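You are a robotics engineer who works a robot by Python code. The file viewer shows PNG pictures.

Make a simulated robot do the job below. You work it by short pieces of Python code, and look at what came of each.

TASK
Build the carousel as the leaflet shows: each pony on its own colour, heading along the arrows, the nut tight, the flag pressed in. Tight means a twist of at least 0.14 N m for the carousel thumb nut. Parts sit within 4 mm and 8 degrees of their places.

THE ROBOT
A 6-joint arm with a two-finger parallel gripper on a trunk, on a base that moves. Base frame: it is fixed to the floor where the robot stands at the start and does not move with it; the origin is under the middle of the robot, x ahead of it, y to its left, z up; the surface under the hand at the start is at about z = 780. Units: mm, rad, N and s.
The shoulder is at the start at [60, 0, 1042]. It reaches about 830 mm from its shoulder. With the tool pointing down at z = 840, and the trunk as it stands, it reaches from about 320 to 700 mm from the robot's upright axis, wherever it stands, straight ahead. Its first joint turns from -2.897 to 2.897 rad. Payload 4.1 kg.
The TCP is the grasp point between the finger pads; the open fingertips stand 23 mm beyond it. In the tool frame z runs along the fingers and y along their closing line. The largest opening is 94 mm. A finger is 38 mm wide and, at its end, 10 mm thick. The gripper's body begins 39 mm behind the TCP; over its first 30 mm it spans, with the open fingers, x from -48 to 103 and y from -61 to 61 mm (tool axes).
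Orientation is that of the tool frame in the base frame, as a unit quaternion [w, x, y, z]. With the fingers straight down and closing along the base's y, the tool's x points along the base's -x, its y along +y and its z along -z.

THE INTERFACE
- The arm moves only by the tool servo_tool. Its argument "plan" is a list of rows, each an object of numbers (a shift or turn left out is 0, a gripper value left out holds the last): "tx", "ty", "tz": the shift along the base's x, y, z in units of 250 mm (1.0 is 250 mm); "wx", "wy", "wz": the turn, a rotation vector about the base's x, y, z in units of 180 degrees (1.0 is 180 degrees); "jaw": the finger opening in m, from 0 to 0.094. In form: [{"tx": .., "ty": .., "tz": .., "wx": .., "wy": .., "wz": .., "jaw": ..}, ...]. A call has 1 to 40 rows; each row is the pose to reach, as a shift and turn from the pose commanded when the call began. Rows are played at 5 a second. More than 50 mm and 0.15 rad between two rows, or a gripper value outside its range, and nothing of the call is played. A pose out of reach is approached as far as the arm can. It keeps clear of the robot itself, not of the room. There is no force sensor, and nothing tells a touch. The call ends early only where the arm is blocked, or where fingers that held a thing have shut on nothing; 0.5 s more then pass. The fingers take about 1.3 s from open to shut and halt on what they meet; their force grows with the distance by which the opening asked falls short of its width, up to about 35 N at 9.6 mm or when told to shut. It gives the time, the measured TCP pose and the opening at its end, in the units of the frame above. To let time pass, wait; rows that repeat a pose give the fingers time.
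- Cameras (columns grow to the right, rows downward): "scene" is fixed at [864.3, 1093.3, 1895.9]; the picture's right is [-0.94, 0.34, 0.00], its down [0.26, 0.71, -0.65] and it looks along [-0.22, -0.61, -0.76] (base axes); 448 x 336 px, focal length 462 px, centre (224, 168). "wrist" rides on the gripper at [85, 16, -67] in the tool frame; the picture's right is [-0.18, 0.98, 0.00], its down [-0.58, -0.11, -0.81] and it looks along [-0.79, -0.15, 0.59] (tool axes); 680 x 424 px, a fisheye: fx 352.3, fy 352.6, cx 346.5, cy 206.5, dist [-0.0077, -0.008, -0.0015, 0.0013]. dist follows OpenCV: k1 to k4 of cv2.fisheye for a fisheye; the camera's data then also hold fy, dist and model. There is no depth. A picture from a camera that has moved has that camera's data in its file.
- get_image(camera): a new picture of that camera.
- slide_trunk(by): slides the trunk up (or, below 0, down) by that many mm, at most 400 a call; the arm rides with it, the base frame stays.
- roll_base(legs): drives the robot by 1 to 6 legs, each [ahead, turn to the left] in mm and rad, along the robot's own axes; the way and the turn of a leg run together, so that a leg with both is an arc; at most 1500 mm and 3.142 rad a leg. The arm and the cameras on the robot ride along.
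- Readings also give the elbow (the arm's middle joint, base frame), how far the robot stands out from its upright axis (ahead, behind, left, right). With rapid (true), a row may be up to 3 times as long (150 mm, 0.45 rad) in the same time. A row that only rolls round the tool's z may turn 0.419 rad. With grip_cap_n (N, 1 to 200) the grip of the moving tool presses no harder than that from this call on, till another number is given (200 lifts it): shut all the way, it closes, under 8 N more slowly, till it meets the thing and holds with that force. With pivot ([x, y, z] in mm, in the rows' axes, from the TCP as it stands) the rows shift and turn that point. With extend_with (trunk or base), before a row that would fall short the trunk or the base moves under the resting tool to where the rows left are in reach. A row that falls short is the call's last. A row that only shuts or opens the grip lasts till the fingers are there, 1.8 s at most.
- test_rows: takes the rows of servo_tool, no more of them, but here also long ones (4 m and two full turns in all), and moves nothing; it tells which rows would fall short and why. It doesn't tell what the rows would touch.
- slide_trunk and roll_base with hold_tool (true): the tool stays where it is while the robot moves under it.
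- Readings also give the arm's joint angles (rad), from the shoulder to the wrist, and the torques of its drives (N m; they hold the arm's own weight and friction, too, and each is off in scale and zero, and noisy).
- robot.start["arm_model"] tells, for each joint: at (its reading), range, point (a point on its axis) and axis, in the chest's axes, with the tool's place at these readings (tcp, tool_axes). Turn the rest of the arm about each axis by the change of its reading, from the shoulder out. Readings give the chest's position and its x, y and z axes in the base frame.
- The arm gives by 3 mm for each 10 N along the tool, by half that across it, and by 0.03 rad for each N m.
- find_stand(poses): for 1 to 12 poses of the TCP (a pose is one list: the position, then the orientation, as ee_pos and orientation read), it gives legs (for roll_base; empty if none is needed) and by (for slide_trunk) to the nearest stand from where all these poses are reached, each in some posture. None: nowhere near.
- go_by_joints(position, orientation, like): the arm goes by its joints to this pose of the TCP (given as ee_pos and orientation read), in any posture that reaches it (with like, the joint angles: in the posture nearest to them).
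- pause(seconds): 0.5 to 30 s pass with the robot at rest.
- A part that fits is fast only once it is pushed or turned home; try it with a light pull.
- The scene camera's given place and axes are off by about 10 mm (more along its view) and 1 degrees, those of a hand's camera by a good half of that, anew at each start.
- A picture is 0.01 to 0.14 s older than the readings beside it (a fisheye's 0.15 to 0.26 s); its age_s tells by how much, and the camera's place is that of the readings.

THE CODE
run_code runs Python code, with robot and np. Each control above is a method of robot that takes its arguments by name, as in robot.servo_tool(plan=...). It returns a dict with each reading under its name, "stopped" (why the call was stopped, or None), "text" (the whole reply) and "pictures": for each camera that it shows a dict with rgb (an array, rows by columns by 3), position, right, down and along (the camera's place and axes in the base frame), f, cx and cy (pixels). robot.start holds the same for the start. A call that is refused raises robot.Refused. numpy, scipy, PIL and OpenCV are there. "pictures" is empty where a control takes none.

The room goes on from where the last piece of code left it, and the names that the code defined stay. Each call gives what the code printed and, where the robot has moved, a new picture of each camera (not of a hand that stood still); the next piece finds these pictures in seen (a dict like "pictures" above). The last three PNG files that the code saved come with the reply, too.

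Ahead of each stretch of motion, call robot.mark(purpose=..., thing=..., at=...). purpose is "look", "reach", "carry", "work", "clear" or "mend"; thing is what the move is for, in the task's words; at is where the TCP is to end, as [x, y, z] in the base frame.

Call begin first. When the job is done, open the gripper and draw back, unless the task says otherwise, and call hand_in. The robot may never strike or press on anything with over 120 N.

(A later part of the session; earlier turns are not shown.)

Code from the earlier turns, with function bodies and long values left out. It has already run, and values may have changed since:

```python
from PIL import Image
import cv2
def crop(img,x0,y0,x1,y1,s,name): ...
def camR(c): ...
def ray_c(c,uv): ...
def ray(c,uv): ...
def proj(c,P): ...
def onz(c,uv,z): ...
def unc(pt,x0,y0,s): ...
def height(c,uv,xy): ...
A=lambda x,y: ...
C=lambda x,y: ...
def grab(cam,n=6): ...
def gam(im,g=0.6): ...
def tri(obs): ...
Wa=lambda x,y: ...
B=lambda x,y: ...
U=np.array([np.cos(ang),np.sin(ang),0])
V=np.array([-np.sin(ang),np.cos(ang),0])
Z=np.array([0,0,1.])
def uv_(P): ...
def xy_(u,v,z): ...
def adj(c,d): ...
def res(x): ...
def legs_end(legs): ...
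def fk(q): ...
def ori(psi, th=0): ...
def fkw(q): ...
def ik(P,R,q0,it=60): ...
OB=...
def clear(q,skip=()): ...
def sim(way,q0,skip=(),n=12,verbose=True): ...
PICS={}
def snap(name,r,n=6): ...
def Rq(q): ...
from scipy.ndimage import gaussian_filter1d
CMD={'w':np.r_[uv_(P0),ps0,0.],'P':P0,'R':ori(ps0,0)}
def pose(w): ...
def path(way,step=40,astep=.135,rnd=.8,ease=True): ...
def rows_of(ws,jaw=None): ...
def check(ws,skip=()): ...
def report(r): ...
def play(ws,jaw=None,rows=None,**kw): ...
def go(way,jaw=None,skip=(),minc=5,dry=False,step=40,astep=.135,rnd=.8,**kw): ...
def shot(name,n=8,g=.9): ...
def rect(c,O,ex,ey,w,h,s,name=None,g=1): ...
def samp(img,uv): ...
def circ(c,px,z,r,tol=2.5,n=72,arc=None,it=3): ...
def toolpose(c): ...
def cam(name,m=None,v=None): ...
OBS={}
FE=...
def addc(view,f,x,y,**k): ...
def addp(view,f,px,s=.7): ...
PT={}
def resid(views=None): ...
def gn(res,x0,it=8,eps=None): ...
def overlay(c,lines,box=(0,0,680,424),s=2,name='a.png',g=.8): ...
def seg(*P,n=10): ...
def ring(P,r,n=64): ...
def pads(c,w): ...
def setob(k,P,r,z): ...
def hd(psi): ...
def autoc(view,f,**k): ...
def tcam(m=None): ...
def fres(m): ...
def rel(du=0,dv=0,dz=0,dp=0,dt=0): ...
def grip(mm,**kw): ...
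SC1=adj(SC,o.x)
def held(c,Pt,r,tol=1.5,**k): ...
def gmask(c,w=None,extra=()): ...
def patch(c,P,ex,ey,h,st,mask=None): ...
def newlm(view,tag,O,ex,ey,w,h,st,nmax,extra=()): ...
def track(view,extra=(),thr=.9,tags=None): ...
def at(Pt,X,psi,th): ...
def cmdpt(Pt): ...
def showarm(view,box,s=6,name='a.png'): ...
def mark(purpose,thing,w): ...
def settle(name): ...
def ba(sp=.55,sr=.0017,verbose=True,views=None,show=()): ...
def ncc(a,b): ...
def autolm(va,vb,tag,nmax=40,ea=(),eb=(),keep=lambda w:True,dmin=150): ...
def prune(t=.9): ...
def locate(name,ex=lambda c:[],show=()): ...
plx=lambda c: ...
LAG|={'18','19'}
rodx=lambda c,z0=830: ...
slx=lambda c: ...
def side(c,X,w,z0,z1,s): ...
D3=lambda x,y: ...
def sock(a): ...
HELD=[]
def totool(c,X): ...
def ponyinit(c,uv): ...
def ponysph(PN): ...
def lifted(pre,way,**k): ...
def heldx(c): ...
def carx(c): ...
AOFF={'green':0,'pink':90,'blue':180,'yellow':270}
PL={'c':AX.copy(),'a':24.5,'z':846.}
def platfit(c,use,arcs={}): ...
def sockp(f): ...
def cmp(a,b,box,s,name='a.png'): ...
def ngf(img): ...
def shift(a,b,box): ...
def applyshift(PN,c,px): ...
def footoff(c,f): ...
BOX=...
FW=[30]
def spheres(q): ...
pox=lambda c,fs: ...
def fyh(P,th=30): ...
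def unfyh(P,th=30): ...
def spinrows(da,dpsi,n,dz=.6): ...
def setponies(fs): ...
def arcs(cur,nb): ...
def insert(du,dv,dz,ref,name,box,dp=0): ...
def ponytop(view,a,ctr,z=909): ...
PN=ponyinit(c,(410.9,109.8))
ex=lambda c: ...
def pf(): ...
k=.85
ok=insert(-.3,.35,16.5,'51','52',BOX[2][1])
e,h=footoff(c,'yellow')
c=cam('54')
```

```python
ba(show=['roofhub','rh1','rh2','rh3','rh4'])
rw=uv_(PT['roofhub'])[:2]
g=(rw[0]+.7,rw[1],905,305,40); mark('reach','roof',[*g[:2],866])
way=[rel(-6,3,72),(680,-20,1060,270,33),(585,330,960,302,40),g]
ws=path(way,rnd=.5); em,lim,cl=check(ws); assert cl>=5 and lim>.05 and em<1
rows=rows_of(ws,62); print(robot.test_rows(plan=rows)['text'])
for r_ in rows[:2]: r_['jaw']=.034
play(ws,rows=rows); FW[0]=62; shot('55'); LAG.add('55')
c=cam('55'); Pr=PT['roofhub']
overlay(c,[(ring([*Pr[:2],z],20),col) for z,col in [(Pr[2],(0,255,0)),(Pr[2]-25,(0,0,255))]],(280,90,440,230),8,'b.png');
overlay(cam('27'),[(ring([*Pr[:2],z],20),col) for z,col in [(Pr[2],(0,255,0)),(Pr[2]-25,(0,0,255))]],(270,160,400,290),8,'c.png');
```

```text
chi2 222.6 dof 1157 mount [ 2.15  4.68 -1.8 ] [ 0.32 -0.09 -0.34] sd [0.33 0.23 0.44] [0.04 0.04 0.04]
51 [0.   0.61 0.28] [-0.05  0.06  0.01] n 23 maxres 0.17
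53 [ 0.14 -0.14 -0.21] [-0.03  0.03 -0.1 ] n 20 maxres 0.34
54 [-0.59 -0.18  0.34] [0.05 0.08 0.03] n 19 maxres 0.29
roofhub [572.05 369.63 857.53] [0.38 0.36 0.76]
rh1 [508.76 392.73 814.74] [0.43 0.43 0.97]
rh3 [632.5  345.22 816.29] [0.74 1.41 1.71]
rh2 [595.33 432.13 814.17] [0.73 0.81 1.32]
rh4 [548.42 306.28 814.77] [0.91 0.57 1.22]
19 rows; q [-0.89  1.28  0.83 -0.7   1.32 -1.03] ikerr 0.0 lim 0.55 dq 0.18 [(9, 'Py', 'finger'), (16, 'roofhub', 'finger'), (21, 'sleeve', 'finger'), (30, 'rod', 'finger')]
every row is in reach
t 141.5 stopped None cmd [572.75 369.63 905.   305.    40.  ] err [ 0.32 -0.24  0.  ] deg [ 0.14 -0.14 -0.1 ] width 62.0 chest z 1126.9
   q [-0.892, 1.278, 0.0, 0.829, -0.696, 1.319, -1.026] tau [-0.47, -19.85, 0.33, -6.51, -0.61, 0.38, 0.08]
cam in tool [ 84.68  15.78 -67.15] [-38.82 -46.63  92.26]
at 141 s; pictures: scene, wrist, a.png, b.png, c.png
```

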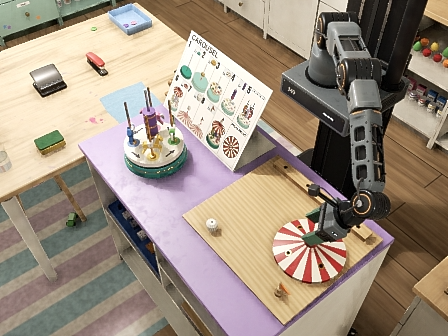

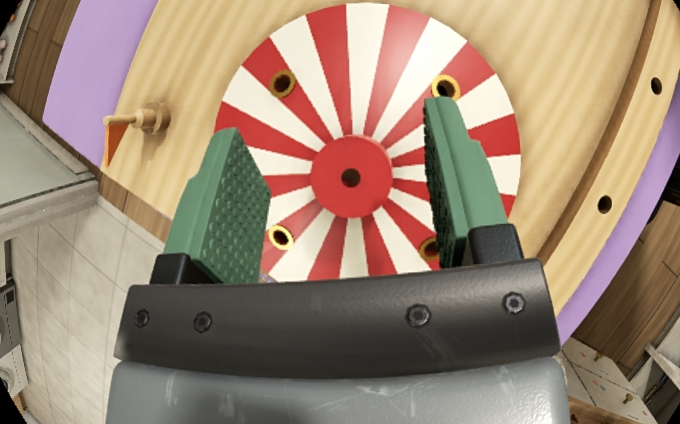

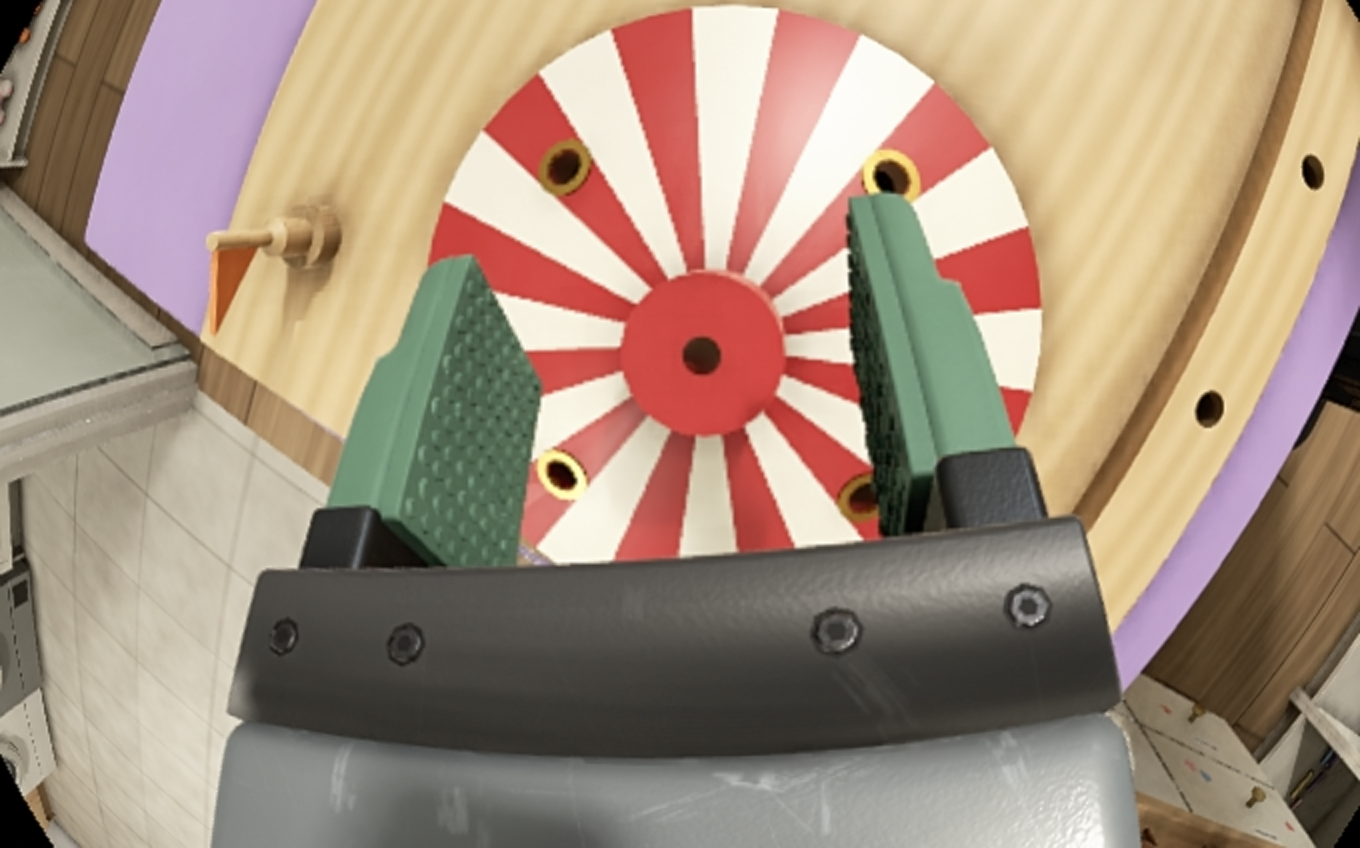

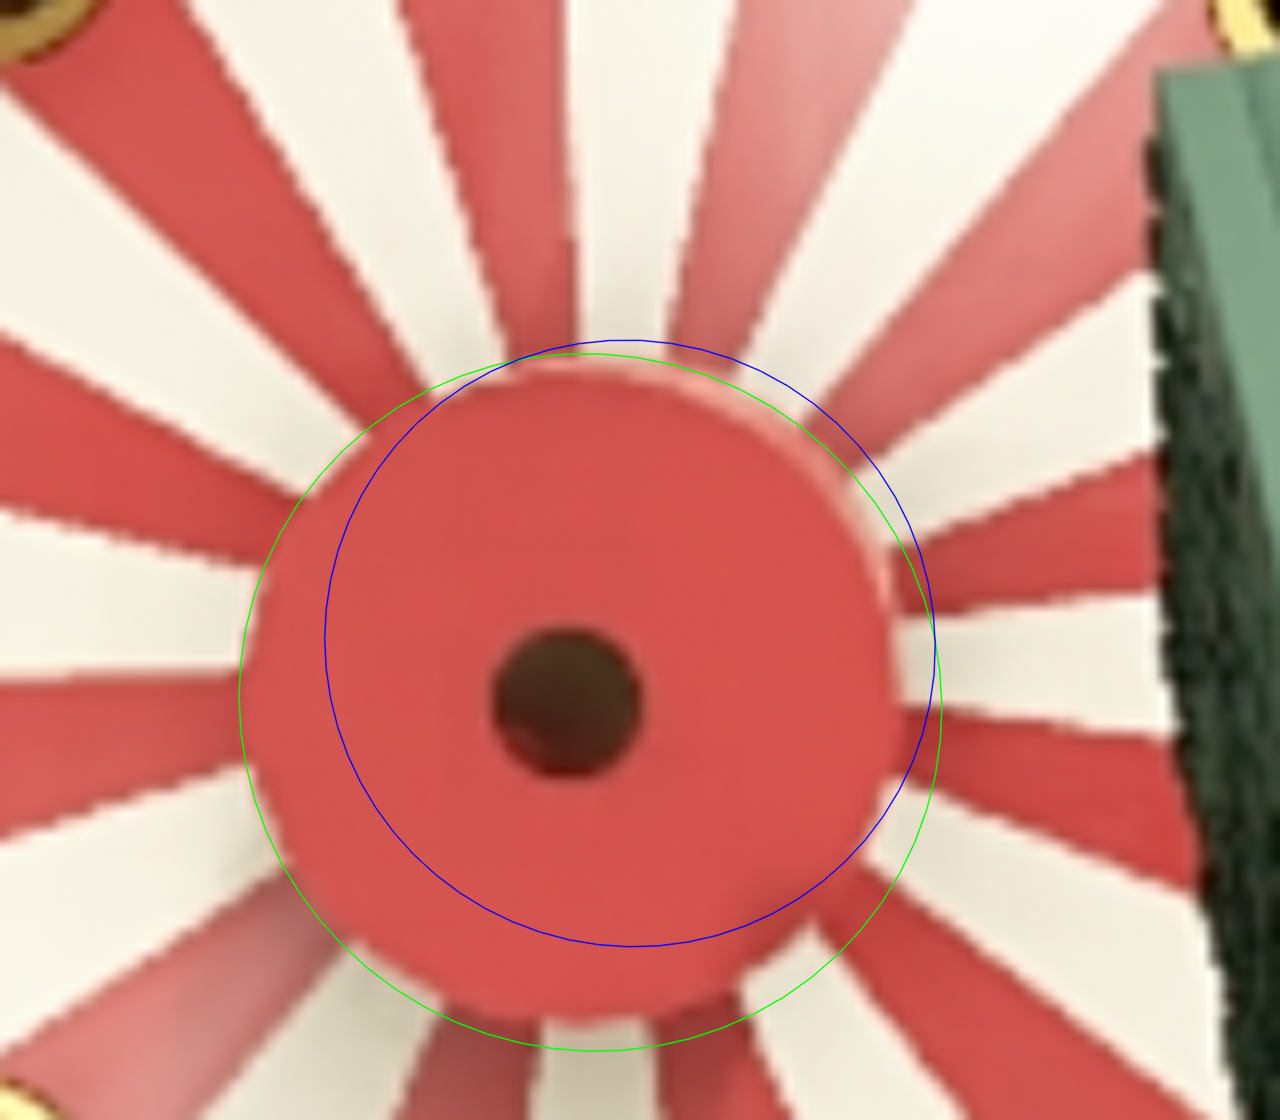

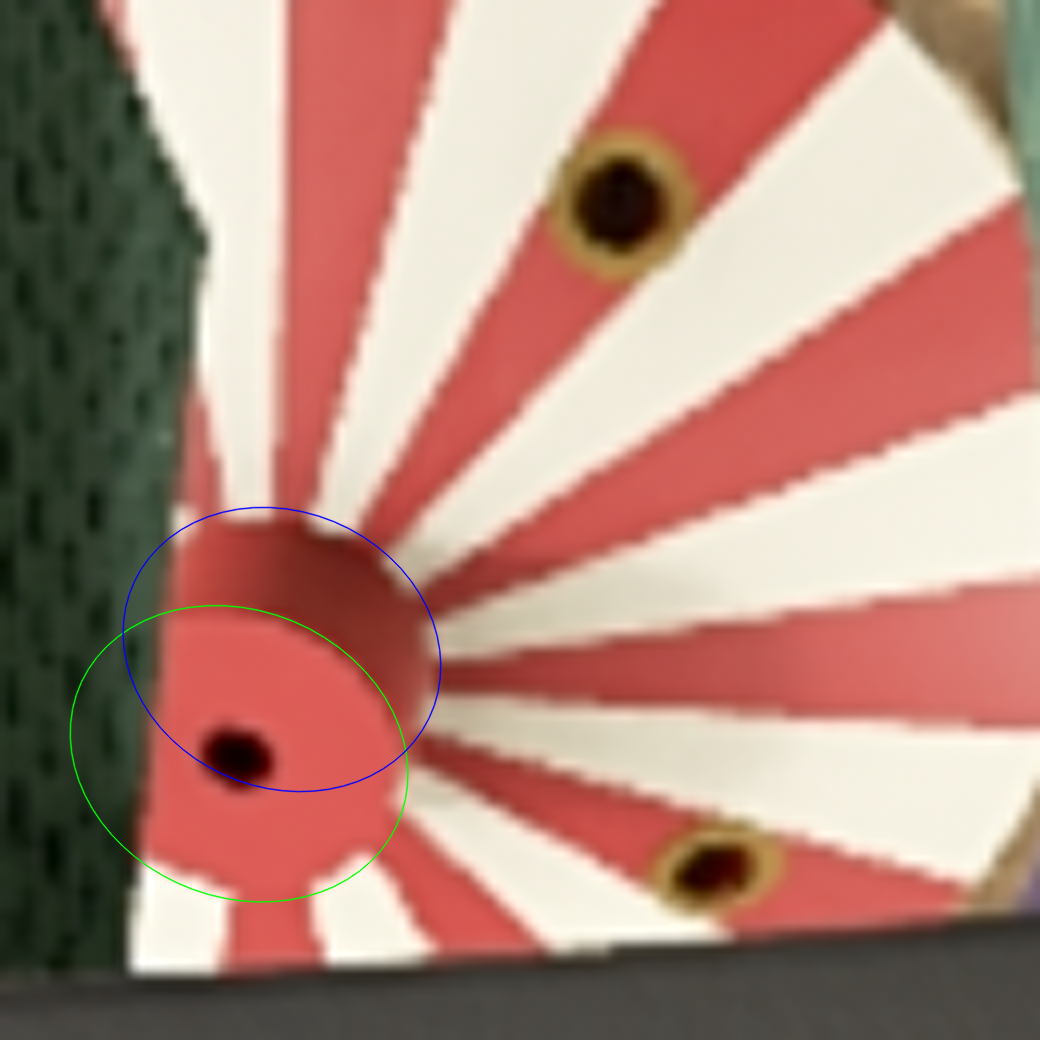

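```python
FE['roofhub']=(857.5,4.3); autoc('55','roofhub'); addc('55','rkb',1210,409,tol=1.5); addp('55','flagtop',Wa(213,241),.6)
for f,x,y in [('rh3',565,167),('rh4',891,176),('rh2',562,475),('rh1',864,497)]: addp('55',f,Wa(x,y),.6)
go([rel(0,0,-40)],step=20,minc=-6); grip(0,grip_cap_n=200); FW[0]=38; shot('56'); c=cam('56')
d=held(c,totool(c,PT['roofhub']),4.4,2); print(fyh(totool(c,d['ctr']),40),uv_(d['ctr']))
```

```text
55 roofhub [-2.35 -0.63] r 4.36 frac 1.00
55 rkb [-0.28  0.02] r 6.39 frac 1.00
4 rows; q [-0.89  1.38  0.76 -0.7   1.3  -1.01] ikerr 0.0 lim 0.68 dq 0.04 [(6, 'roof3', 'finger'), (12, 'roofhub', 'finger'), (18, 'roof2', 'finger'), (34, 'roof', 'finger')]
t 142.6 stopped None cmd [572.75 369.63 865.   305.    40.  ] err [-1.25  0.43  1.  ] deg [ 0.05 -0.07 -0.14] width 62.0 chest z 1126.9
   q [-0.892, 1.381, 0.0, 0.752, -0.702, 1.3, -1.009] tau [-0.17, -20.0, 0.0, -6.15, -0.82, 0.32, 0.03]
t 143.8 stopped None cmd [572.75 369.63 865.   305.    40.  ] err [-1.18  0.61  1.1 ] deg [-0.07 -0.17 -0.06] width 37.1 chest z 1126.9
   q [-0.892, 1.384, 0.0, 0.749, -0.702, 1.3, -1.011] tau [0.83, -20.07, 0.18, -6.28, -0.89, 0.31, 0.0]
cam in tool [ 86.44  15.5  -64.49] [-38.93 -46.8   92.27]
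held [-5.86 -0.13  5.85] r 4.50 frac 0.97 [338.32 196.71]
[-0.73 -0.13 -8.25] [572.15 369.76 857.53]
at 144 s; pictures: scene, wrist, a.png
```

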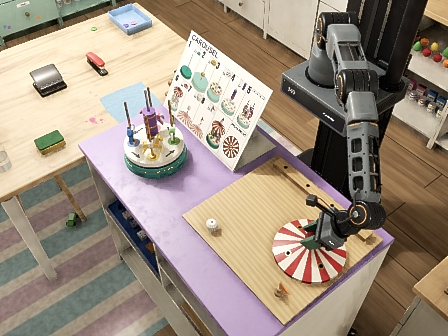

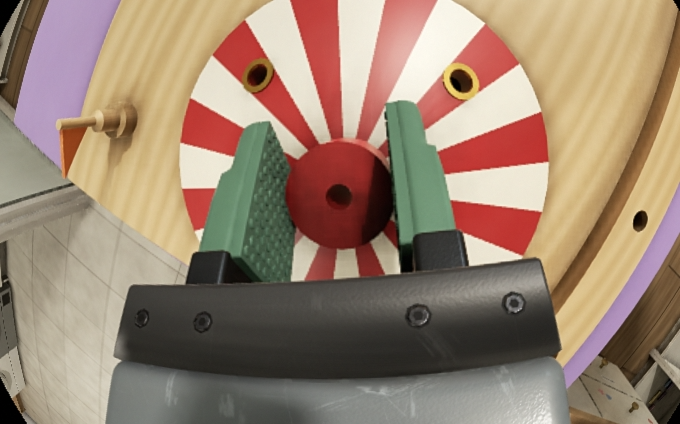

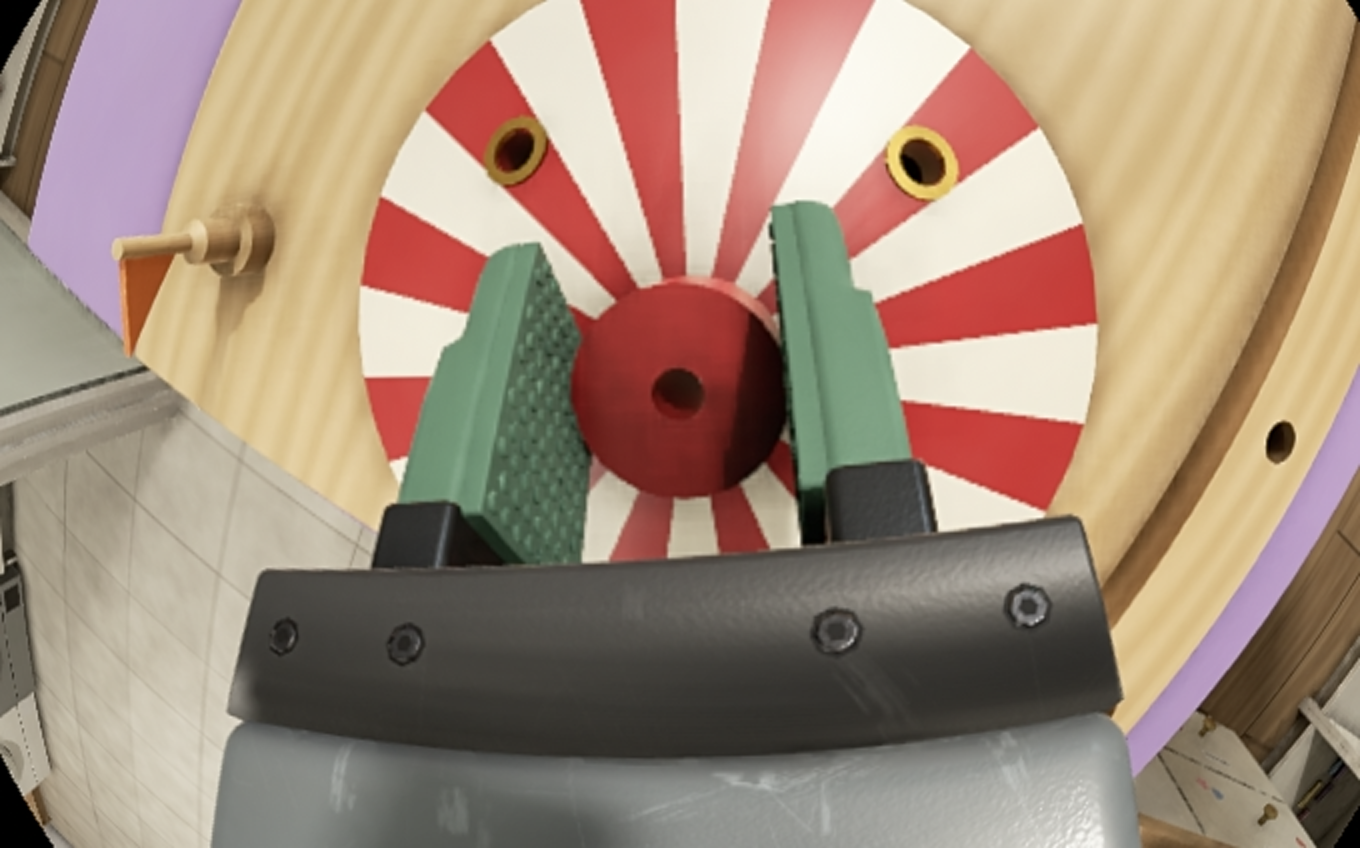

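```python
autoc('56','roofhub'); addc('56','rkb',1281,442,tol=1.5); addp('56','flagtop',Wa(119,249),.6); addp('56','rh3',Wa(516,150),.5); addp('56','rh4',Wa(922,162),.5)
ba(show=['roofhub','flagtop','rh1','rh2','rh3','rh4']); c=cam('56')
def stripes(c,X,yaw):
    out=[]
    for k in range(24):
        a0=yaw+7.5+15*k
        for r_ in (80,88,95):
            an=np.radians(a0+np.linspace(-3,3,61)); P=X+r_*(np.cos(an)[:,None]*U+np.sin(an)[:,None]*V)-(24.5+(r_-19)*.415)*Z; uv=proj(c,P)
            m=gm[np.clip(uv[:,1].round().astype(int),0,423),np.clip(uv[:,0].round().astype(int),0,679)]
            if m.min()==0: continue
            g=np.abs(gaussian_filter1d(samp(c['img'],uv)[:,1],3,order=1,mode='nearest')); out.append((k,a0,r_,np.degrees(an[g.argmax()])-a0))
    o=np.array(out); a=np.radians(o[:,1]); M=np.c_[np.ones(len(o)),(-1)**o[:,0],-np.sin(a)/o[:,2]*57.3,np.cos(a)/o[:,2]*57.3]
    s=np.linalg.lstsq(M,o[:,3],rcond=None)[0]; print('yaw %.2f'%(yaw+s[0]),'centre shift',s[2:],'rms',(M@s-o[:,3]).std(),len(o)); return yaw+s[0]
gm=gmask(c); ry=stripes(c,PT['roofhub'],69.7)
d=circ(c,proj(c,PT['roofhub']-59*Z)[0],PT['roofhub'][2]-59,102,3,n=180); print('rim',uv_(d['ctr']),d['r'],d['frac'])
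RT_=totool(c,PT['roofhub']); RUP=c['R'].T@Z; RB=RT_-71.5*RUP; RH=c['R'].T@xy_(*hd(ry),0)
tgt=at(RB,xy_(693.7,-223.5,1063.7+7),305+(PL['a']-90-ry),40)+[1.2,.2,0,0,0]; print(tgt)
for k in ('roof','roof2','roof3','roofhub'): OB.pop(k)
HELD[:]=[(RB+7*RUP+c['R'].T@xy_(*(r_*hd(a)),0),7) for r_ in (96,60) for a in range(0,360,12)]
mark('carry','roof',[*tgt[:2],1060])
ws=path([rel(0,0,60),(620,200,1080,300,40),(670,-30,1165,292,40),tgt+[0,15,14,0,0],tgt+[0,0,6,0,0]],step=38,rnd=.6); ws=np.vstack([ws,[tgt+[0,0,2.5,0,0],tgt]])
em,lim,cl=check(ws,('table',)); assert cl>=5 and lim>.05 and em<1
play(ws)
rfx=lambda c:[ring(c['P']+c['R']@(RT_-59*RUP),105)]
c=locate('57',rfx)
def roofoff(c):
    e=uv_(PT['rodtop']-c['P']-c['R']@RB); y=np.degrees(np.arctan2(*uv_(c['R']@RH)[1::-1])); print('to go',e,'turn %.2f'%(PL['a']-90-y),'up',uv_(c['R']@RUP)*57.3)
    stripes(c,c['P']+c['R']@RT_,y); held(c,RT_,4.5,1.5); return e,PL['a']-90-y
e,h=roofoff(c); print(uv_(PT['rodtop']),RT_)
```

```text
56 roofhub [-0.42  0.2 ] r 4.50 frac 0.97
56 rkb [-0.37 -0.02] r 6.50 frac 1.00
chi2 379978.9 dof 1181 mount [ 2.16  4.74 -1.86] [ 0.33 -0.1  -0.34] sd [0.33 0.22 0.44] [0.04 0.03 0.04]
54 [-0.58 -0.18  0.34] [0.05 0.08 0.03] n 19 maxres 0.29
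55 [-1.18 -0.56  2.12] [-0.06  0.06 -0.09] n 7 maxres 103.70
56 [-0.18 -0.09  0.15] [-0.   -0.   -0.01] n 5 maxres 122.27
roofhub [571.92 369.65 857.83] [0.3  0.29 0.73]
flagtop [726.99 409.14 847.51] [0.41 0.48 0.69]
rh1 [509.27 392.93 813.98] [0.36 0.36 0.89]
rh3 [633.5  346.26 816.42] [0.41 0.38 0.9 ]
rh2 [594.89 432.31 814.77] [0.47 0.67 1.26]
rh4 [548.93 306.51 814.37] [0.35 0.37 0.91]
yaw 69.91 centre shift [0.05 0.05] rms 0.0545466622055327 35
rim [572.   369.76 798.83] 102.88765352528993 0.46111111111111114
[ 695.18 -224.14 1150.29  289.21   40.  ]
24 rows; q [ 0.17  0.68  1.18 -0.71  1.01 -1.79] ikerr 0.0 lim 0.69 dq 0.11 [(13, 'table', 'held'), (23, 'rod', 'held'), (49, 'flag', 'held'), (50, 'Pb', 'held')]
t 148.8 stopped None cmd [ 695.18 -224.14 1150.29  289.21   40.  ] err [0.26 0.79 0.61] deg [0.21 0.04 0.03] width 37.1 chest z 1126.9
   q [0.173, 0.677, 0.0, 1.18, -0.709, 1.016, -1.794] tau [0.31, -18.05, 0.06, -9.04, -1.05, -0.3, 0.0]
t 149.3 stopped None cmd [ 695.18 -224.14 1150.29  289.21   40.  ] err [0.54 0.69 0.51] deg [ 0.29 -0.04  0.06] width 37.1 chest z 1126.9
   q [0.173, 0.679, 0.0, 1.178, -0.709, 1.016, -1.794] tau [-0.22, -18.57, 0.25, -8.9, -1.06, -0.21, 0.03]
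cam in tool [ 84.26  15.37 -67.19] [-38.88 -46.71  92.46]
57 tracked 36 ['L0', 'L1', 'L2', 'L3', 'L5', 'L7', 'L8', 'L11', 'L12', 'L13', 'L14', 'L15', 'M0', 'M1', 'M9', 'F0', 'F4', 'F6', 'G2', 'G4', 'A0', 'A1', 'A2', 'A3', 'A5', 'A7', 'A8', 'A14', 'A15', 'A17', 'A19', 'A20', 'A21', 'A23', 'A24', 'A25']
chi2 430471.9 dof 1253 mount [ 2.16  4.74 -1.85] [ 0.33 -0.09 -0.34] sd [0.33 0.22 0.44] [0.04 0.03 0.04]
55 [-1.18 -0.55  2.12] [-0.06  0.07 -0.09] n 7 maxres 109.64
56 [-0.19 -0.08  0.15] [-0. -0. -0.] n 5 maxres 127.89
57 [-0.69 -0.6  -0.09] [-0.07 -0.05 -0.04] n 36 maxres 0.55
pruned []
chi2 415462.3 dof 1253 mount [ 2.16  4.74 -1.85] [ 0.33 -0.09 -0.34] sd [0.33 0.22 0.44] [0.04 0.03 0.04]
55 [-1.18 -0.55  2.12] [-0.06  0.07 -0.09] n 7 maxres 108.25
56 [-0.19 -0.08  0.15] [-0. -0. -0.] n 5 maxres 126.60
57 [-0.69 -0.6  -0.09] [-0.07 -0.05 -0.04] n 36 maxres 0.55
actual-cmd [-0.1   0.34  0.41] [ 0.19 -0.02 -0.01]
to go [-1.71 -0.27 -6.39] turn -0.01 up [ 0.07 -0.28 57.3 ]
yaw 54.08 centre shift [-0.02  0.21] rms 0.05763585505452403 36
held [-5.77 -0.01  5.72] r 4.51 frac 1.00 [338.48 196.77]
[ 693.12 -222.96 1064.73] [-5.77 -0.09  5.72]
at 149 s; pictures: scene, wrist, a.png
```

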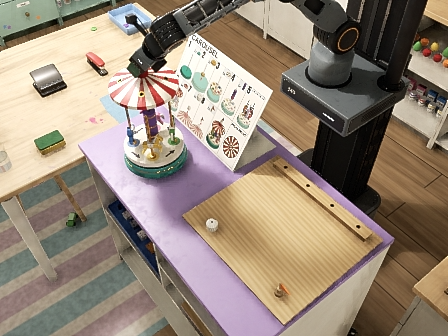

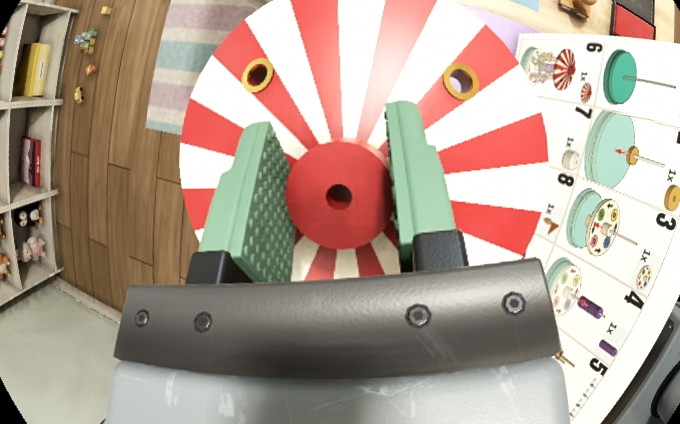

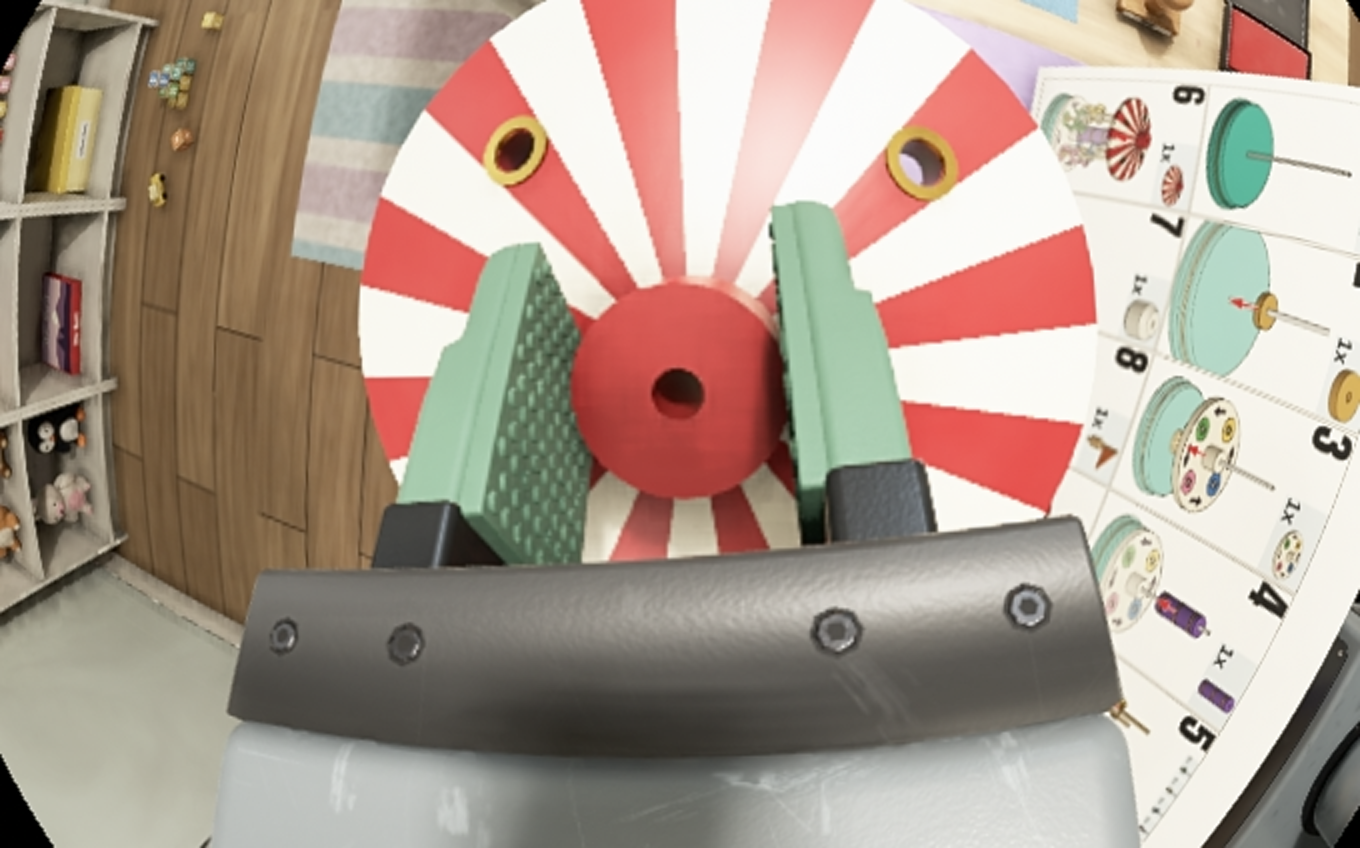

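```python
OBS.pop(('55','rkb')); OBS.pop(('56','rkb')); PT.pop('rkb'); ba(show=['rodtop','roofhub'])
c=cam('56'); RT_=totool(c,PT['roofhub']); RUP=c['R'].T@Z; RB=RT_-71.5*RUP+[0,.1,0]
ims=[]
for v in ('26','40','47','53','54'):
    cc=cam(v); d=circ(cc,proj(cc,xy_(693.7,-223.3,980.5))[0],980.5,20,1.5); print(v,uv_(d['ctr']),d['r'],d['frac'])
    im=rect(cc,xy_(693.2-12,-223-12,980.5),V,U,24,24,11); im=gam(im,.8).astype(np.uint8).copy(); cv2.circle(im,(132,132),44,(255,255,0),1); ims.append(im)
Image.fromarray(np.hstack(ims)).save('a.png')
c=cam('57'); e,h=roofoff(c)
```

```text
chi2 259.1 dof 1249 mount [ 2.15  4.74 -1.86] [ 0.33 -0.09 -0.34] sd [0.33 0.22 0.44] [0.04 0.03 0.04]
55 [-1.2  -0.58  2.2 ] [-0.06  0.08 -0.07] n 6 maxres 0.42
56 [-0.21 -0.09  0.16] [-0.   -0.01  0.  ] n 4 maxres 0.38
57 [-0.69 -0.6  -0.1 ] [-0.07 -0.05 -0.04] n 36 maxres 0.55
roofhub [571.88 369.64 857.83] [0.3  0.29 0.73]
rodtop [ 693.12 -222.96 1064.73] [0.3  0.23 0.86]
26 [ 694.26 -222.78  980.5 ] 20.028267888263027 0.8055555555555556
40 [ 694.08 -222.92  980.5 ] 19.912348234408277 0.4722222222222222
47 [ 693.58 -223.39  980.5 ] 20.356009948667868 0.4305555555555556
53 [ 693.07 -222.89  980.5 ] 19.973173924519394 0.4305555555555556
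54 [ 693.32 -222.83  980.5 ] 20.00731619217226 0.4722222222222222
to go [-1.61 -0.22 -6.37] turn -0.01 up [ 0.07 -0.28 57.3 ]
yaw 54.08 centre shift [-0.01  0.22] rms 0.06129058145720792 36
held [-5.79 -0.01  5.72] r 4.51 frac 1.00 [338.48 196.76]
at 149 s; pictures: a.png
```

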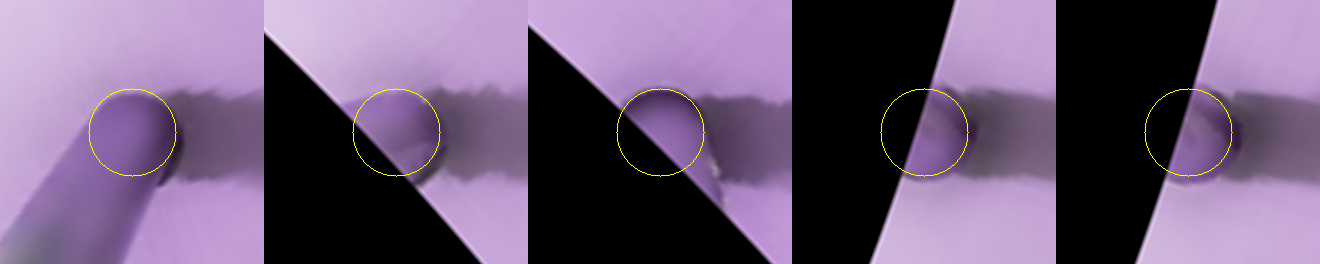

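```python
play([rel(-.6,-.2,-1.5),rel(-.8,-.25,-3.5)])
c=locate('58',rfx); e,h=roofoff(c)
```

```text
t 149.9 stopped None cmd [ 694.38 -224.39 1146.79  289.21   40.  ] err [-0.07 -0.05  1.91] deg [ 0.29 -0.09 -0.08] width 37.1 chest z 1126.9
   q [0.173, 0.674, 0.0, 1.192, -0.712, 1.007, -1.787] tau [0.05, -18.87, 0.06, -8.96, -1.07, -0.22, -0.04]
t 150.4 stopped None cmd [ 694.38 -224.39 1146.79  289.21   40.  ] err [-0.26  0.02  2.11] deg [ 0.29 -0.04  0.06] width 37.1 chest z 1126.9
   q [0.173, 0.674, 0.0, 1.192, -0.712, 1.007, -1.787] tau [0.17, -18.63, 0.09, -8.84, -1.04, -0.18, 0.01]
cam in tool [ 84.62  17.61 -67.03] [-38.8  -46.73  92.48]
58 tracked 33 ['L0', 'L1', 'L3', 'L5', 'L7', 'L8', 'L11', 'L12', 'L13', 'L14', 'L15', 'M0', 'M9', 'F0', 'F4', 'F6', 'G2', 'G4', 'A0', 'A1', 'A2', 'A3', 'A5', 'A7', 'A8', 'A14', 'A15', 'A17', 'A19', 'A20', 'A23', 'A24', 'A25']
chi2 266.6 dof 1315 mount [ 2.13  4.75 -1.86] [ 0.33 -0.09 -0.34] sd [0.33 0.22 0.43] [0.04 0.03 0.04]
56 [-0.2  -0.1   0.15] [-0.   -0.01 -0.  ] n 4 maxres 0.39
57 [-0.71 -0.65 -0.01] [-0.06 -0.04 -0.04] n 36 maxres 0.55
58 [ 0.2   0.23 -0.47] [-0.05 -0.04 -0.04] n 33 maxres 0.26
pruned []
chi2 266.6 dof 1315 mount [ 2.13  4.75 -1.86] [ 0.33 -0.09 -0.34] sd [0.33 0.22 0.43] [0.04 0.03 0.04]
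56 [-0.2  -0.1   0.15] [-0.   -0.01 -0.  ] n 4 maxres 0.39
57 [-0.71 -0.65 -0.01] [-0.06 -0.04 -0.04] n 36 maxres 0.55
58 [ 0.2   0.23 -0.47] [-0.05 -0.04 -0.04] n 33 maxres 0.26
actual-cmd [-0.96 -0.07  1.69] [ 0.2  -0.06 -0.01]
to go [ 0.01  0.4  -4.2 ] turn -0.01 up [ 0.03 -0.29 57.3 ]
yaw 54.10 centre shift [-0.01  0.24] rms 0.06630606748478976 36
held [-5.8  -0.01  5.71] r 4.51 frac 1.00 [338.47 196.77]
at 150 s; pictures: scene, wrist, a.png
```

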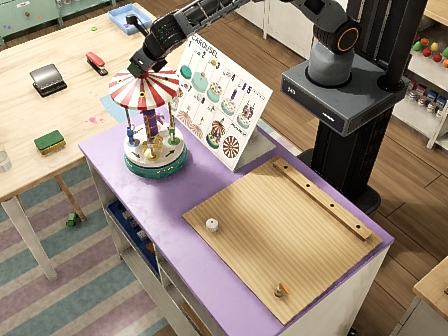

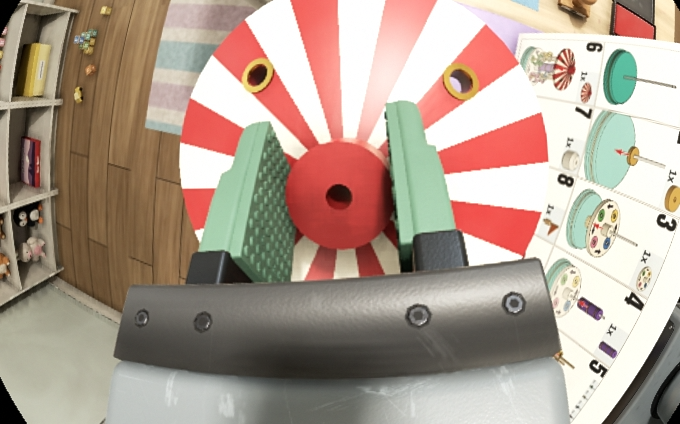

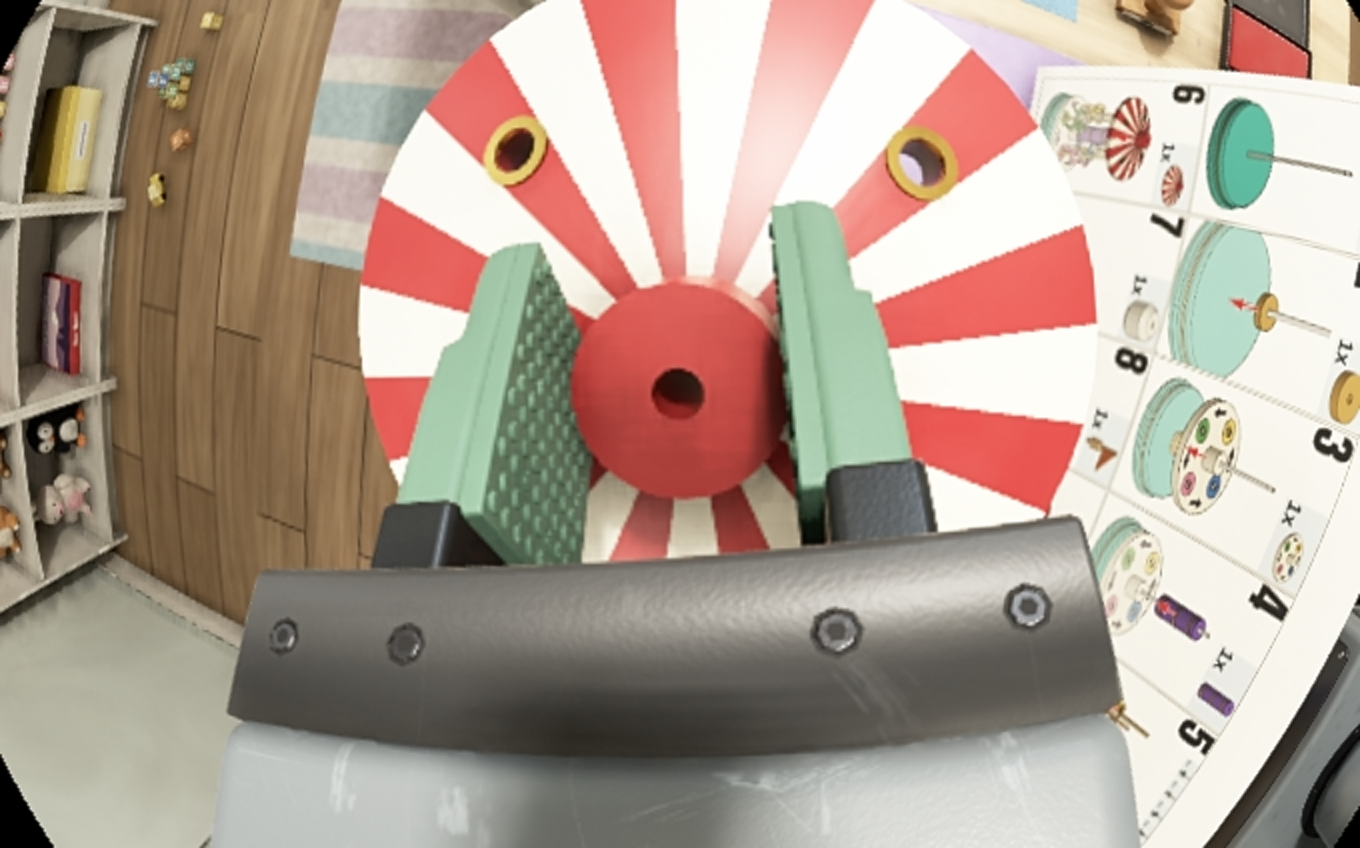

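```python
r=play([rel(.1,.2,-z) for z in (2,4,6,8.5,11)]); shot('59'); LAG.add('59'); d=held(cam('59'),RT_,4.5,1.5)
ok=np.linalg.norm(d['px']-[338.5,196.8])<.7 and r['joint torques'][1]<-17 and r['ee_pos'][2]-CMD['P'][2]<2.5; print(ok)
if ok:
    r=play([rel(0,0,-z) for z in (7,18,28,34,38,41,44)]); c=locate('60',rfx); e,h=roofoff(c)
    overlay(c,[([sockp(f)+175*Z],(0,0,255)) for f in AOFF],(235,50,495,110),5,'b.png',.6)
    s=PICS['s_60']['img']; crop(s,100,55,205,185,8,'c.png')
```

```text
t 151.8 stopped None cmd [ 694.48 -224.19 1135.79  289.21   40.  ] err [-0.65 -0.72  0.51] deg [0.21 0.04 0.03] width 37.1 chest z 1126.9
   q [0.173, 0.684, 0.0, 1.211, -0.724, 0.986, -1.765] tau [0.5, -18.36, 0.31, -8.57, -0.95, -0.23, -0.07]
cam in tool [ 83.35  15.19 -67.12] [-38.86 -46.73  92.41]
held [-5.8  -0.01  5.71] r 4.51 frac 1.00 [338.48 196.77]
True
t 153.7 stopped None cmd [ 694.48 -224.19 1091.79  289.21   40.  ] err [-0.89  0.11 -0.99] deg [0.21 0.04 0.03] width 37.1 chest z 1126.9
   q [0.173, 0.728, 0.0, 1.276, -0.777, 0.908, -1.676] tau [0.07, -19.05, 0.14, -8.74, -0.95, 0.0, 0.0]
t 154.2 stopped None cmd [ 694.48 -224.19 1091.79  289.21   40.  ] err [-0.67  0.14 -0.79] deg [ 0.29 -0.04  0.06] width 37.1 chest z 1126.9
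   q [0.173, 0.728, 0.0, 1.274, -0.777, 0.909, -1.676] tau [0.49, -18.31, 0.45, -8.75, -1.0, -0.1, -0.05]
cam in tool [ 84.54  16.03 -67.75] [-38.73 -46.71  92.47]
60 tracked 32 ['L0', 'L2', 'L3', 'L5', 'L7', 'L10', 'L11', 'L12', 'L13', 'L14', 'M0', 'M1', 'M9', 'F0', 'F4', 'F6', 'G2', 'G4', 'A0', 'A1', 'A2', 'A5', 'A7', 'A8', 'A14', 'A15', 'A17', 'A19', 'A20', 'A23', 'A24', 'A25']
chi2 270.9 dof 1379 mount [ 2.14  4.75 -1.87] [ 0.33 -0.09 -0.34] sd [0.33 0.21 0.43] [0.04 0.03 0.04]
57 [-0.69 -0.64 -0.07] [-0.06 -0.04 -0.03] n 36 maxres 0.55
58 [ 0.22  0.24 -0.53] [-0.05 -0.04 -0.04] n 33 maxres 0.26
60 [-0.29 -0.11  0.52] [-0.04  0.01 -0.04] n 32 maxres 0.16
pruned []
chi2 270.9 dof 1379 mount [ 2.14  4.75 -1.87] [ 0.33 -0.09 -0.34] sd [0.33 0.21 0.43] [0.04 0.03 0.04]
57 [-0.69 -0.64 -0.07] [-0.06 -0.04 -0.03] n 36 maxres 0.55
58 [ 0.22  0.24 -0.53] [-0.05 -0.04 -0.04] n 33 maxres 0.26
60 [-0.29 -0.11  0.52] [-0.04  0.01 -0.04] n 32 maxres 0.16
actual-cmd [-1.19  0.21  0.02] [ 0.2  -0.03 -0.01]
to go [ 0.18 -0.07 52.46] turn -0.01 up [ 0.06 -0.29 57.3 ]
yaw 54.09 centre shift [-0.01  0.23] rms 0.05856051239481103 36
held [-5.79 -0.04  5.72] r 4.50 frac 0.94 [338.39 196.75]
at 154 s; pictures: scene, wrist, a.png, b.png, c.png
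```

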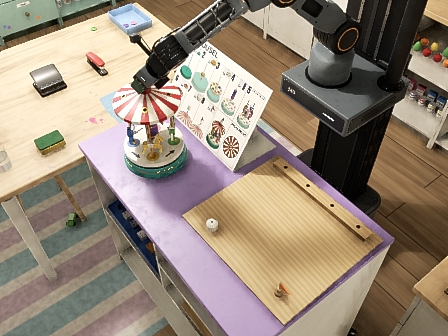

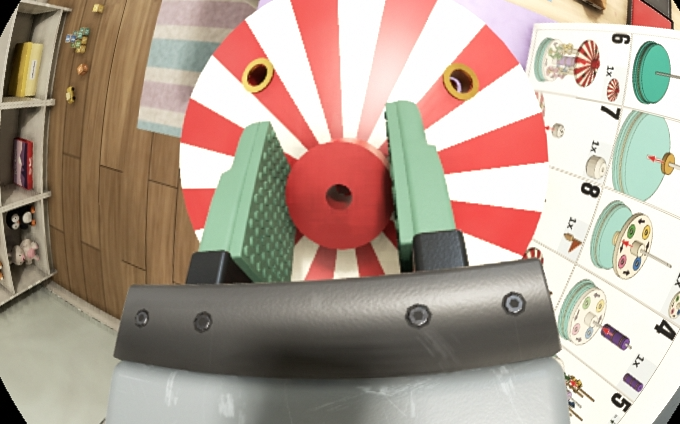

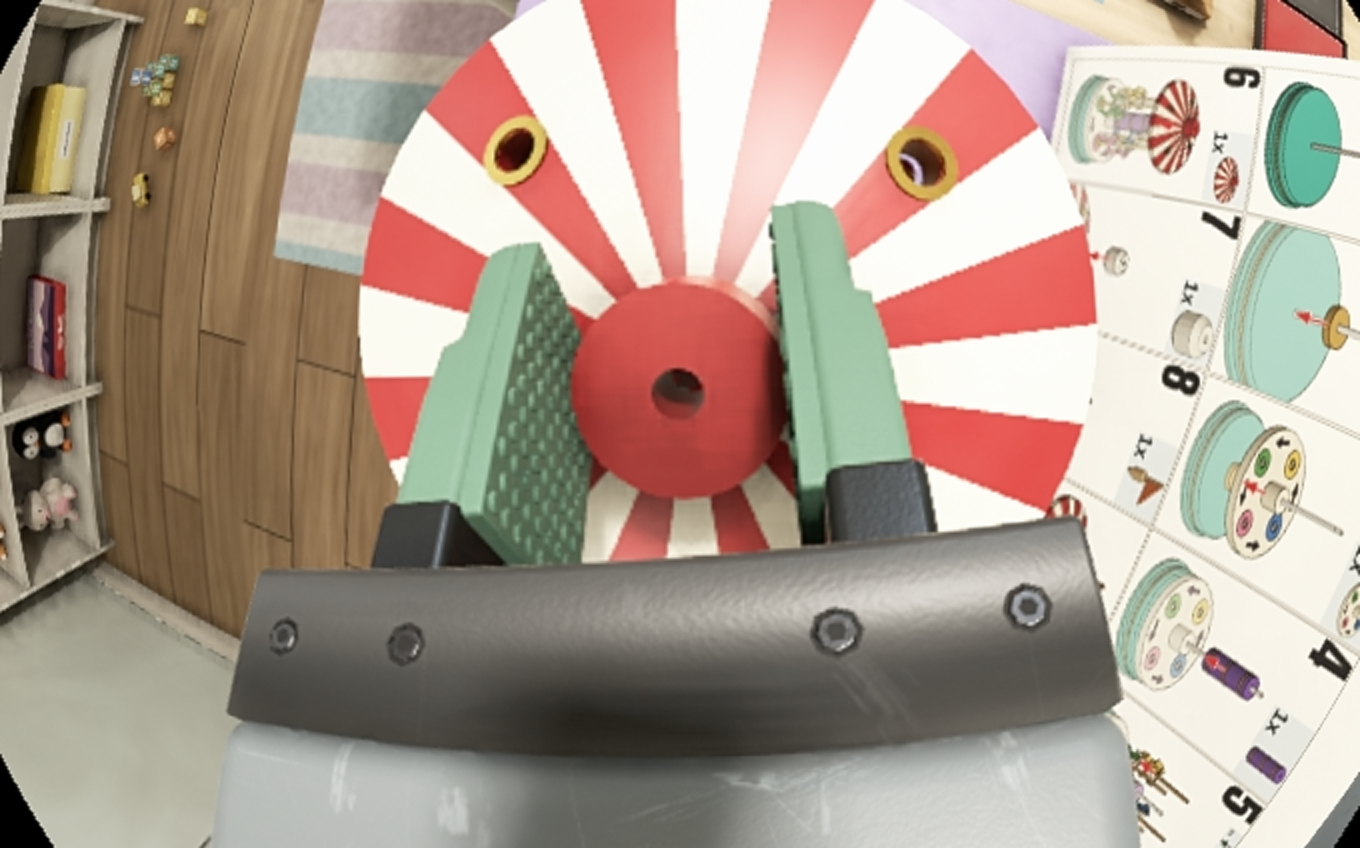

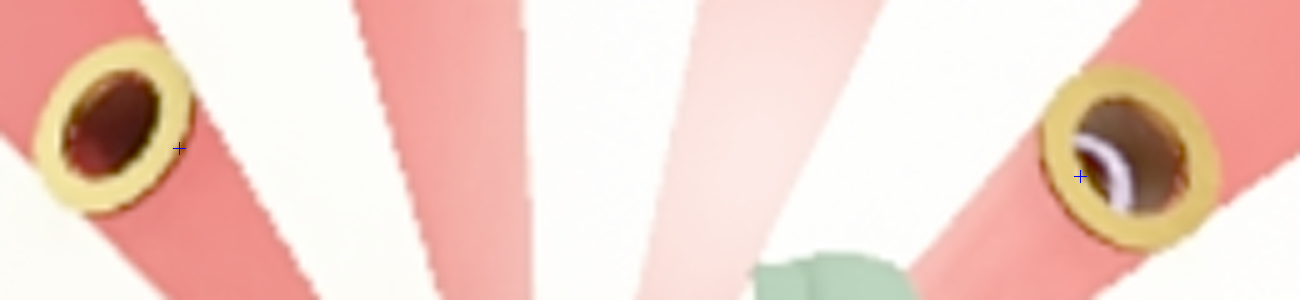

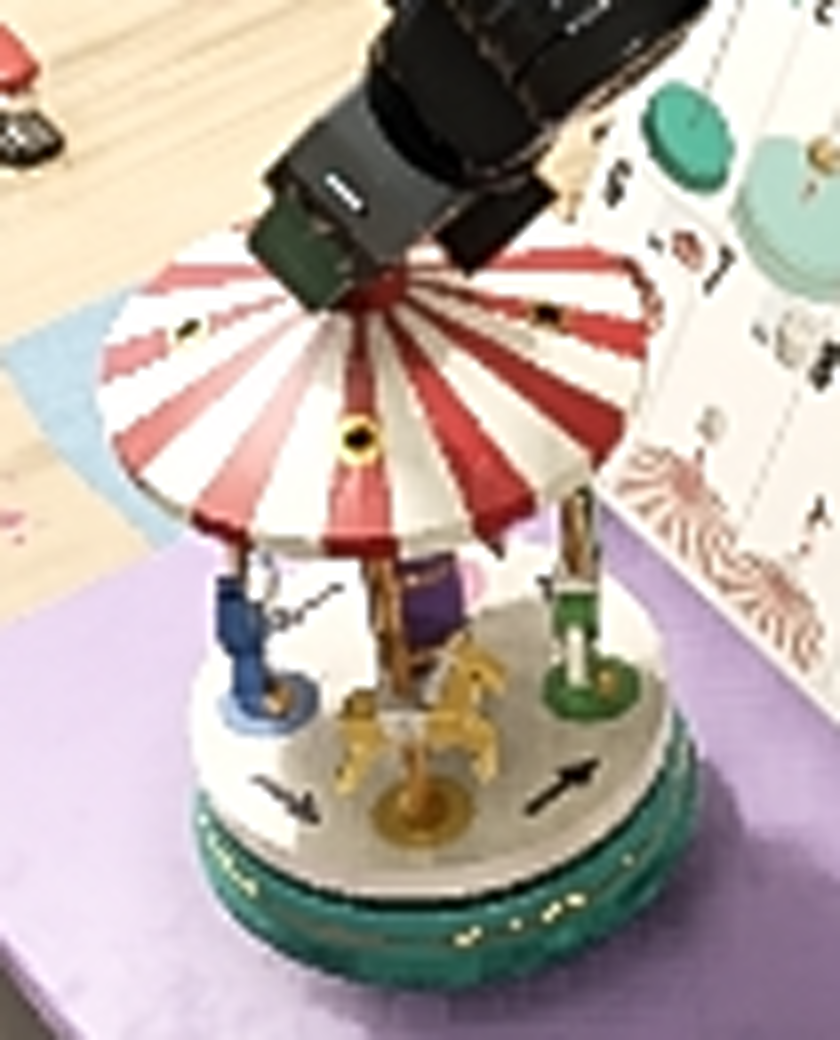

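```python
import inspect
mark('carry','roof',rel(dz=-31.5))
play([rel(dz=-d) for d in (2,5,8,11,14,17,19,20)])
c=settle('61')
held(c,RT_,4.5,1.5)
```

```text
t 156.0 stopped None cmd [ 694.48 -224.19 1071.79  289.21   40.  ] err [0.42 1.13 1.21] deg [ 0.29 -0.09 -0.08] width 37.1 chest z 1126.9
   q [0.173, 0.754, 0.0, 1.292, -0.801, 0.878, -1.635] tau [-0.18, -18.24, 0.31, -8.31, -1.06, -0.08, 0.06]
t 156.5 stopped None cmd [ 694.48 -224.19 1071.79  289.21   40.  ] err [0.33 1.16 0.91] deg [ 0.29 -0.04  0.06] width 37.1 chest z 1126.9
   q [0.173, 0.754, 0.0, 1.292, -0.801, 0.878, -1.635] tau [0.07, -19.17, 0.15, -8.42, -1.0, 0.0, 0.0]
cam in tool [ 85.35  17.94 -65.51] [-38.86 -46.71  92.42]
held [-5.55 -0.52  5.93] r 3.99 frac 0.61 [336.86 195.99]
at 157 s; pictures: scene, wrist, a.png
```

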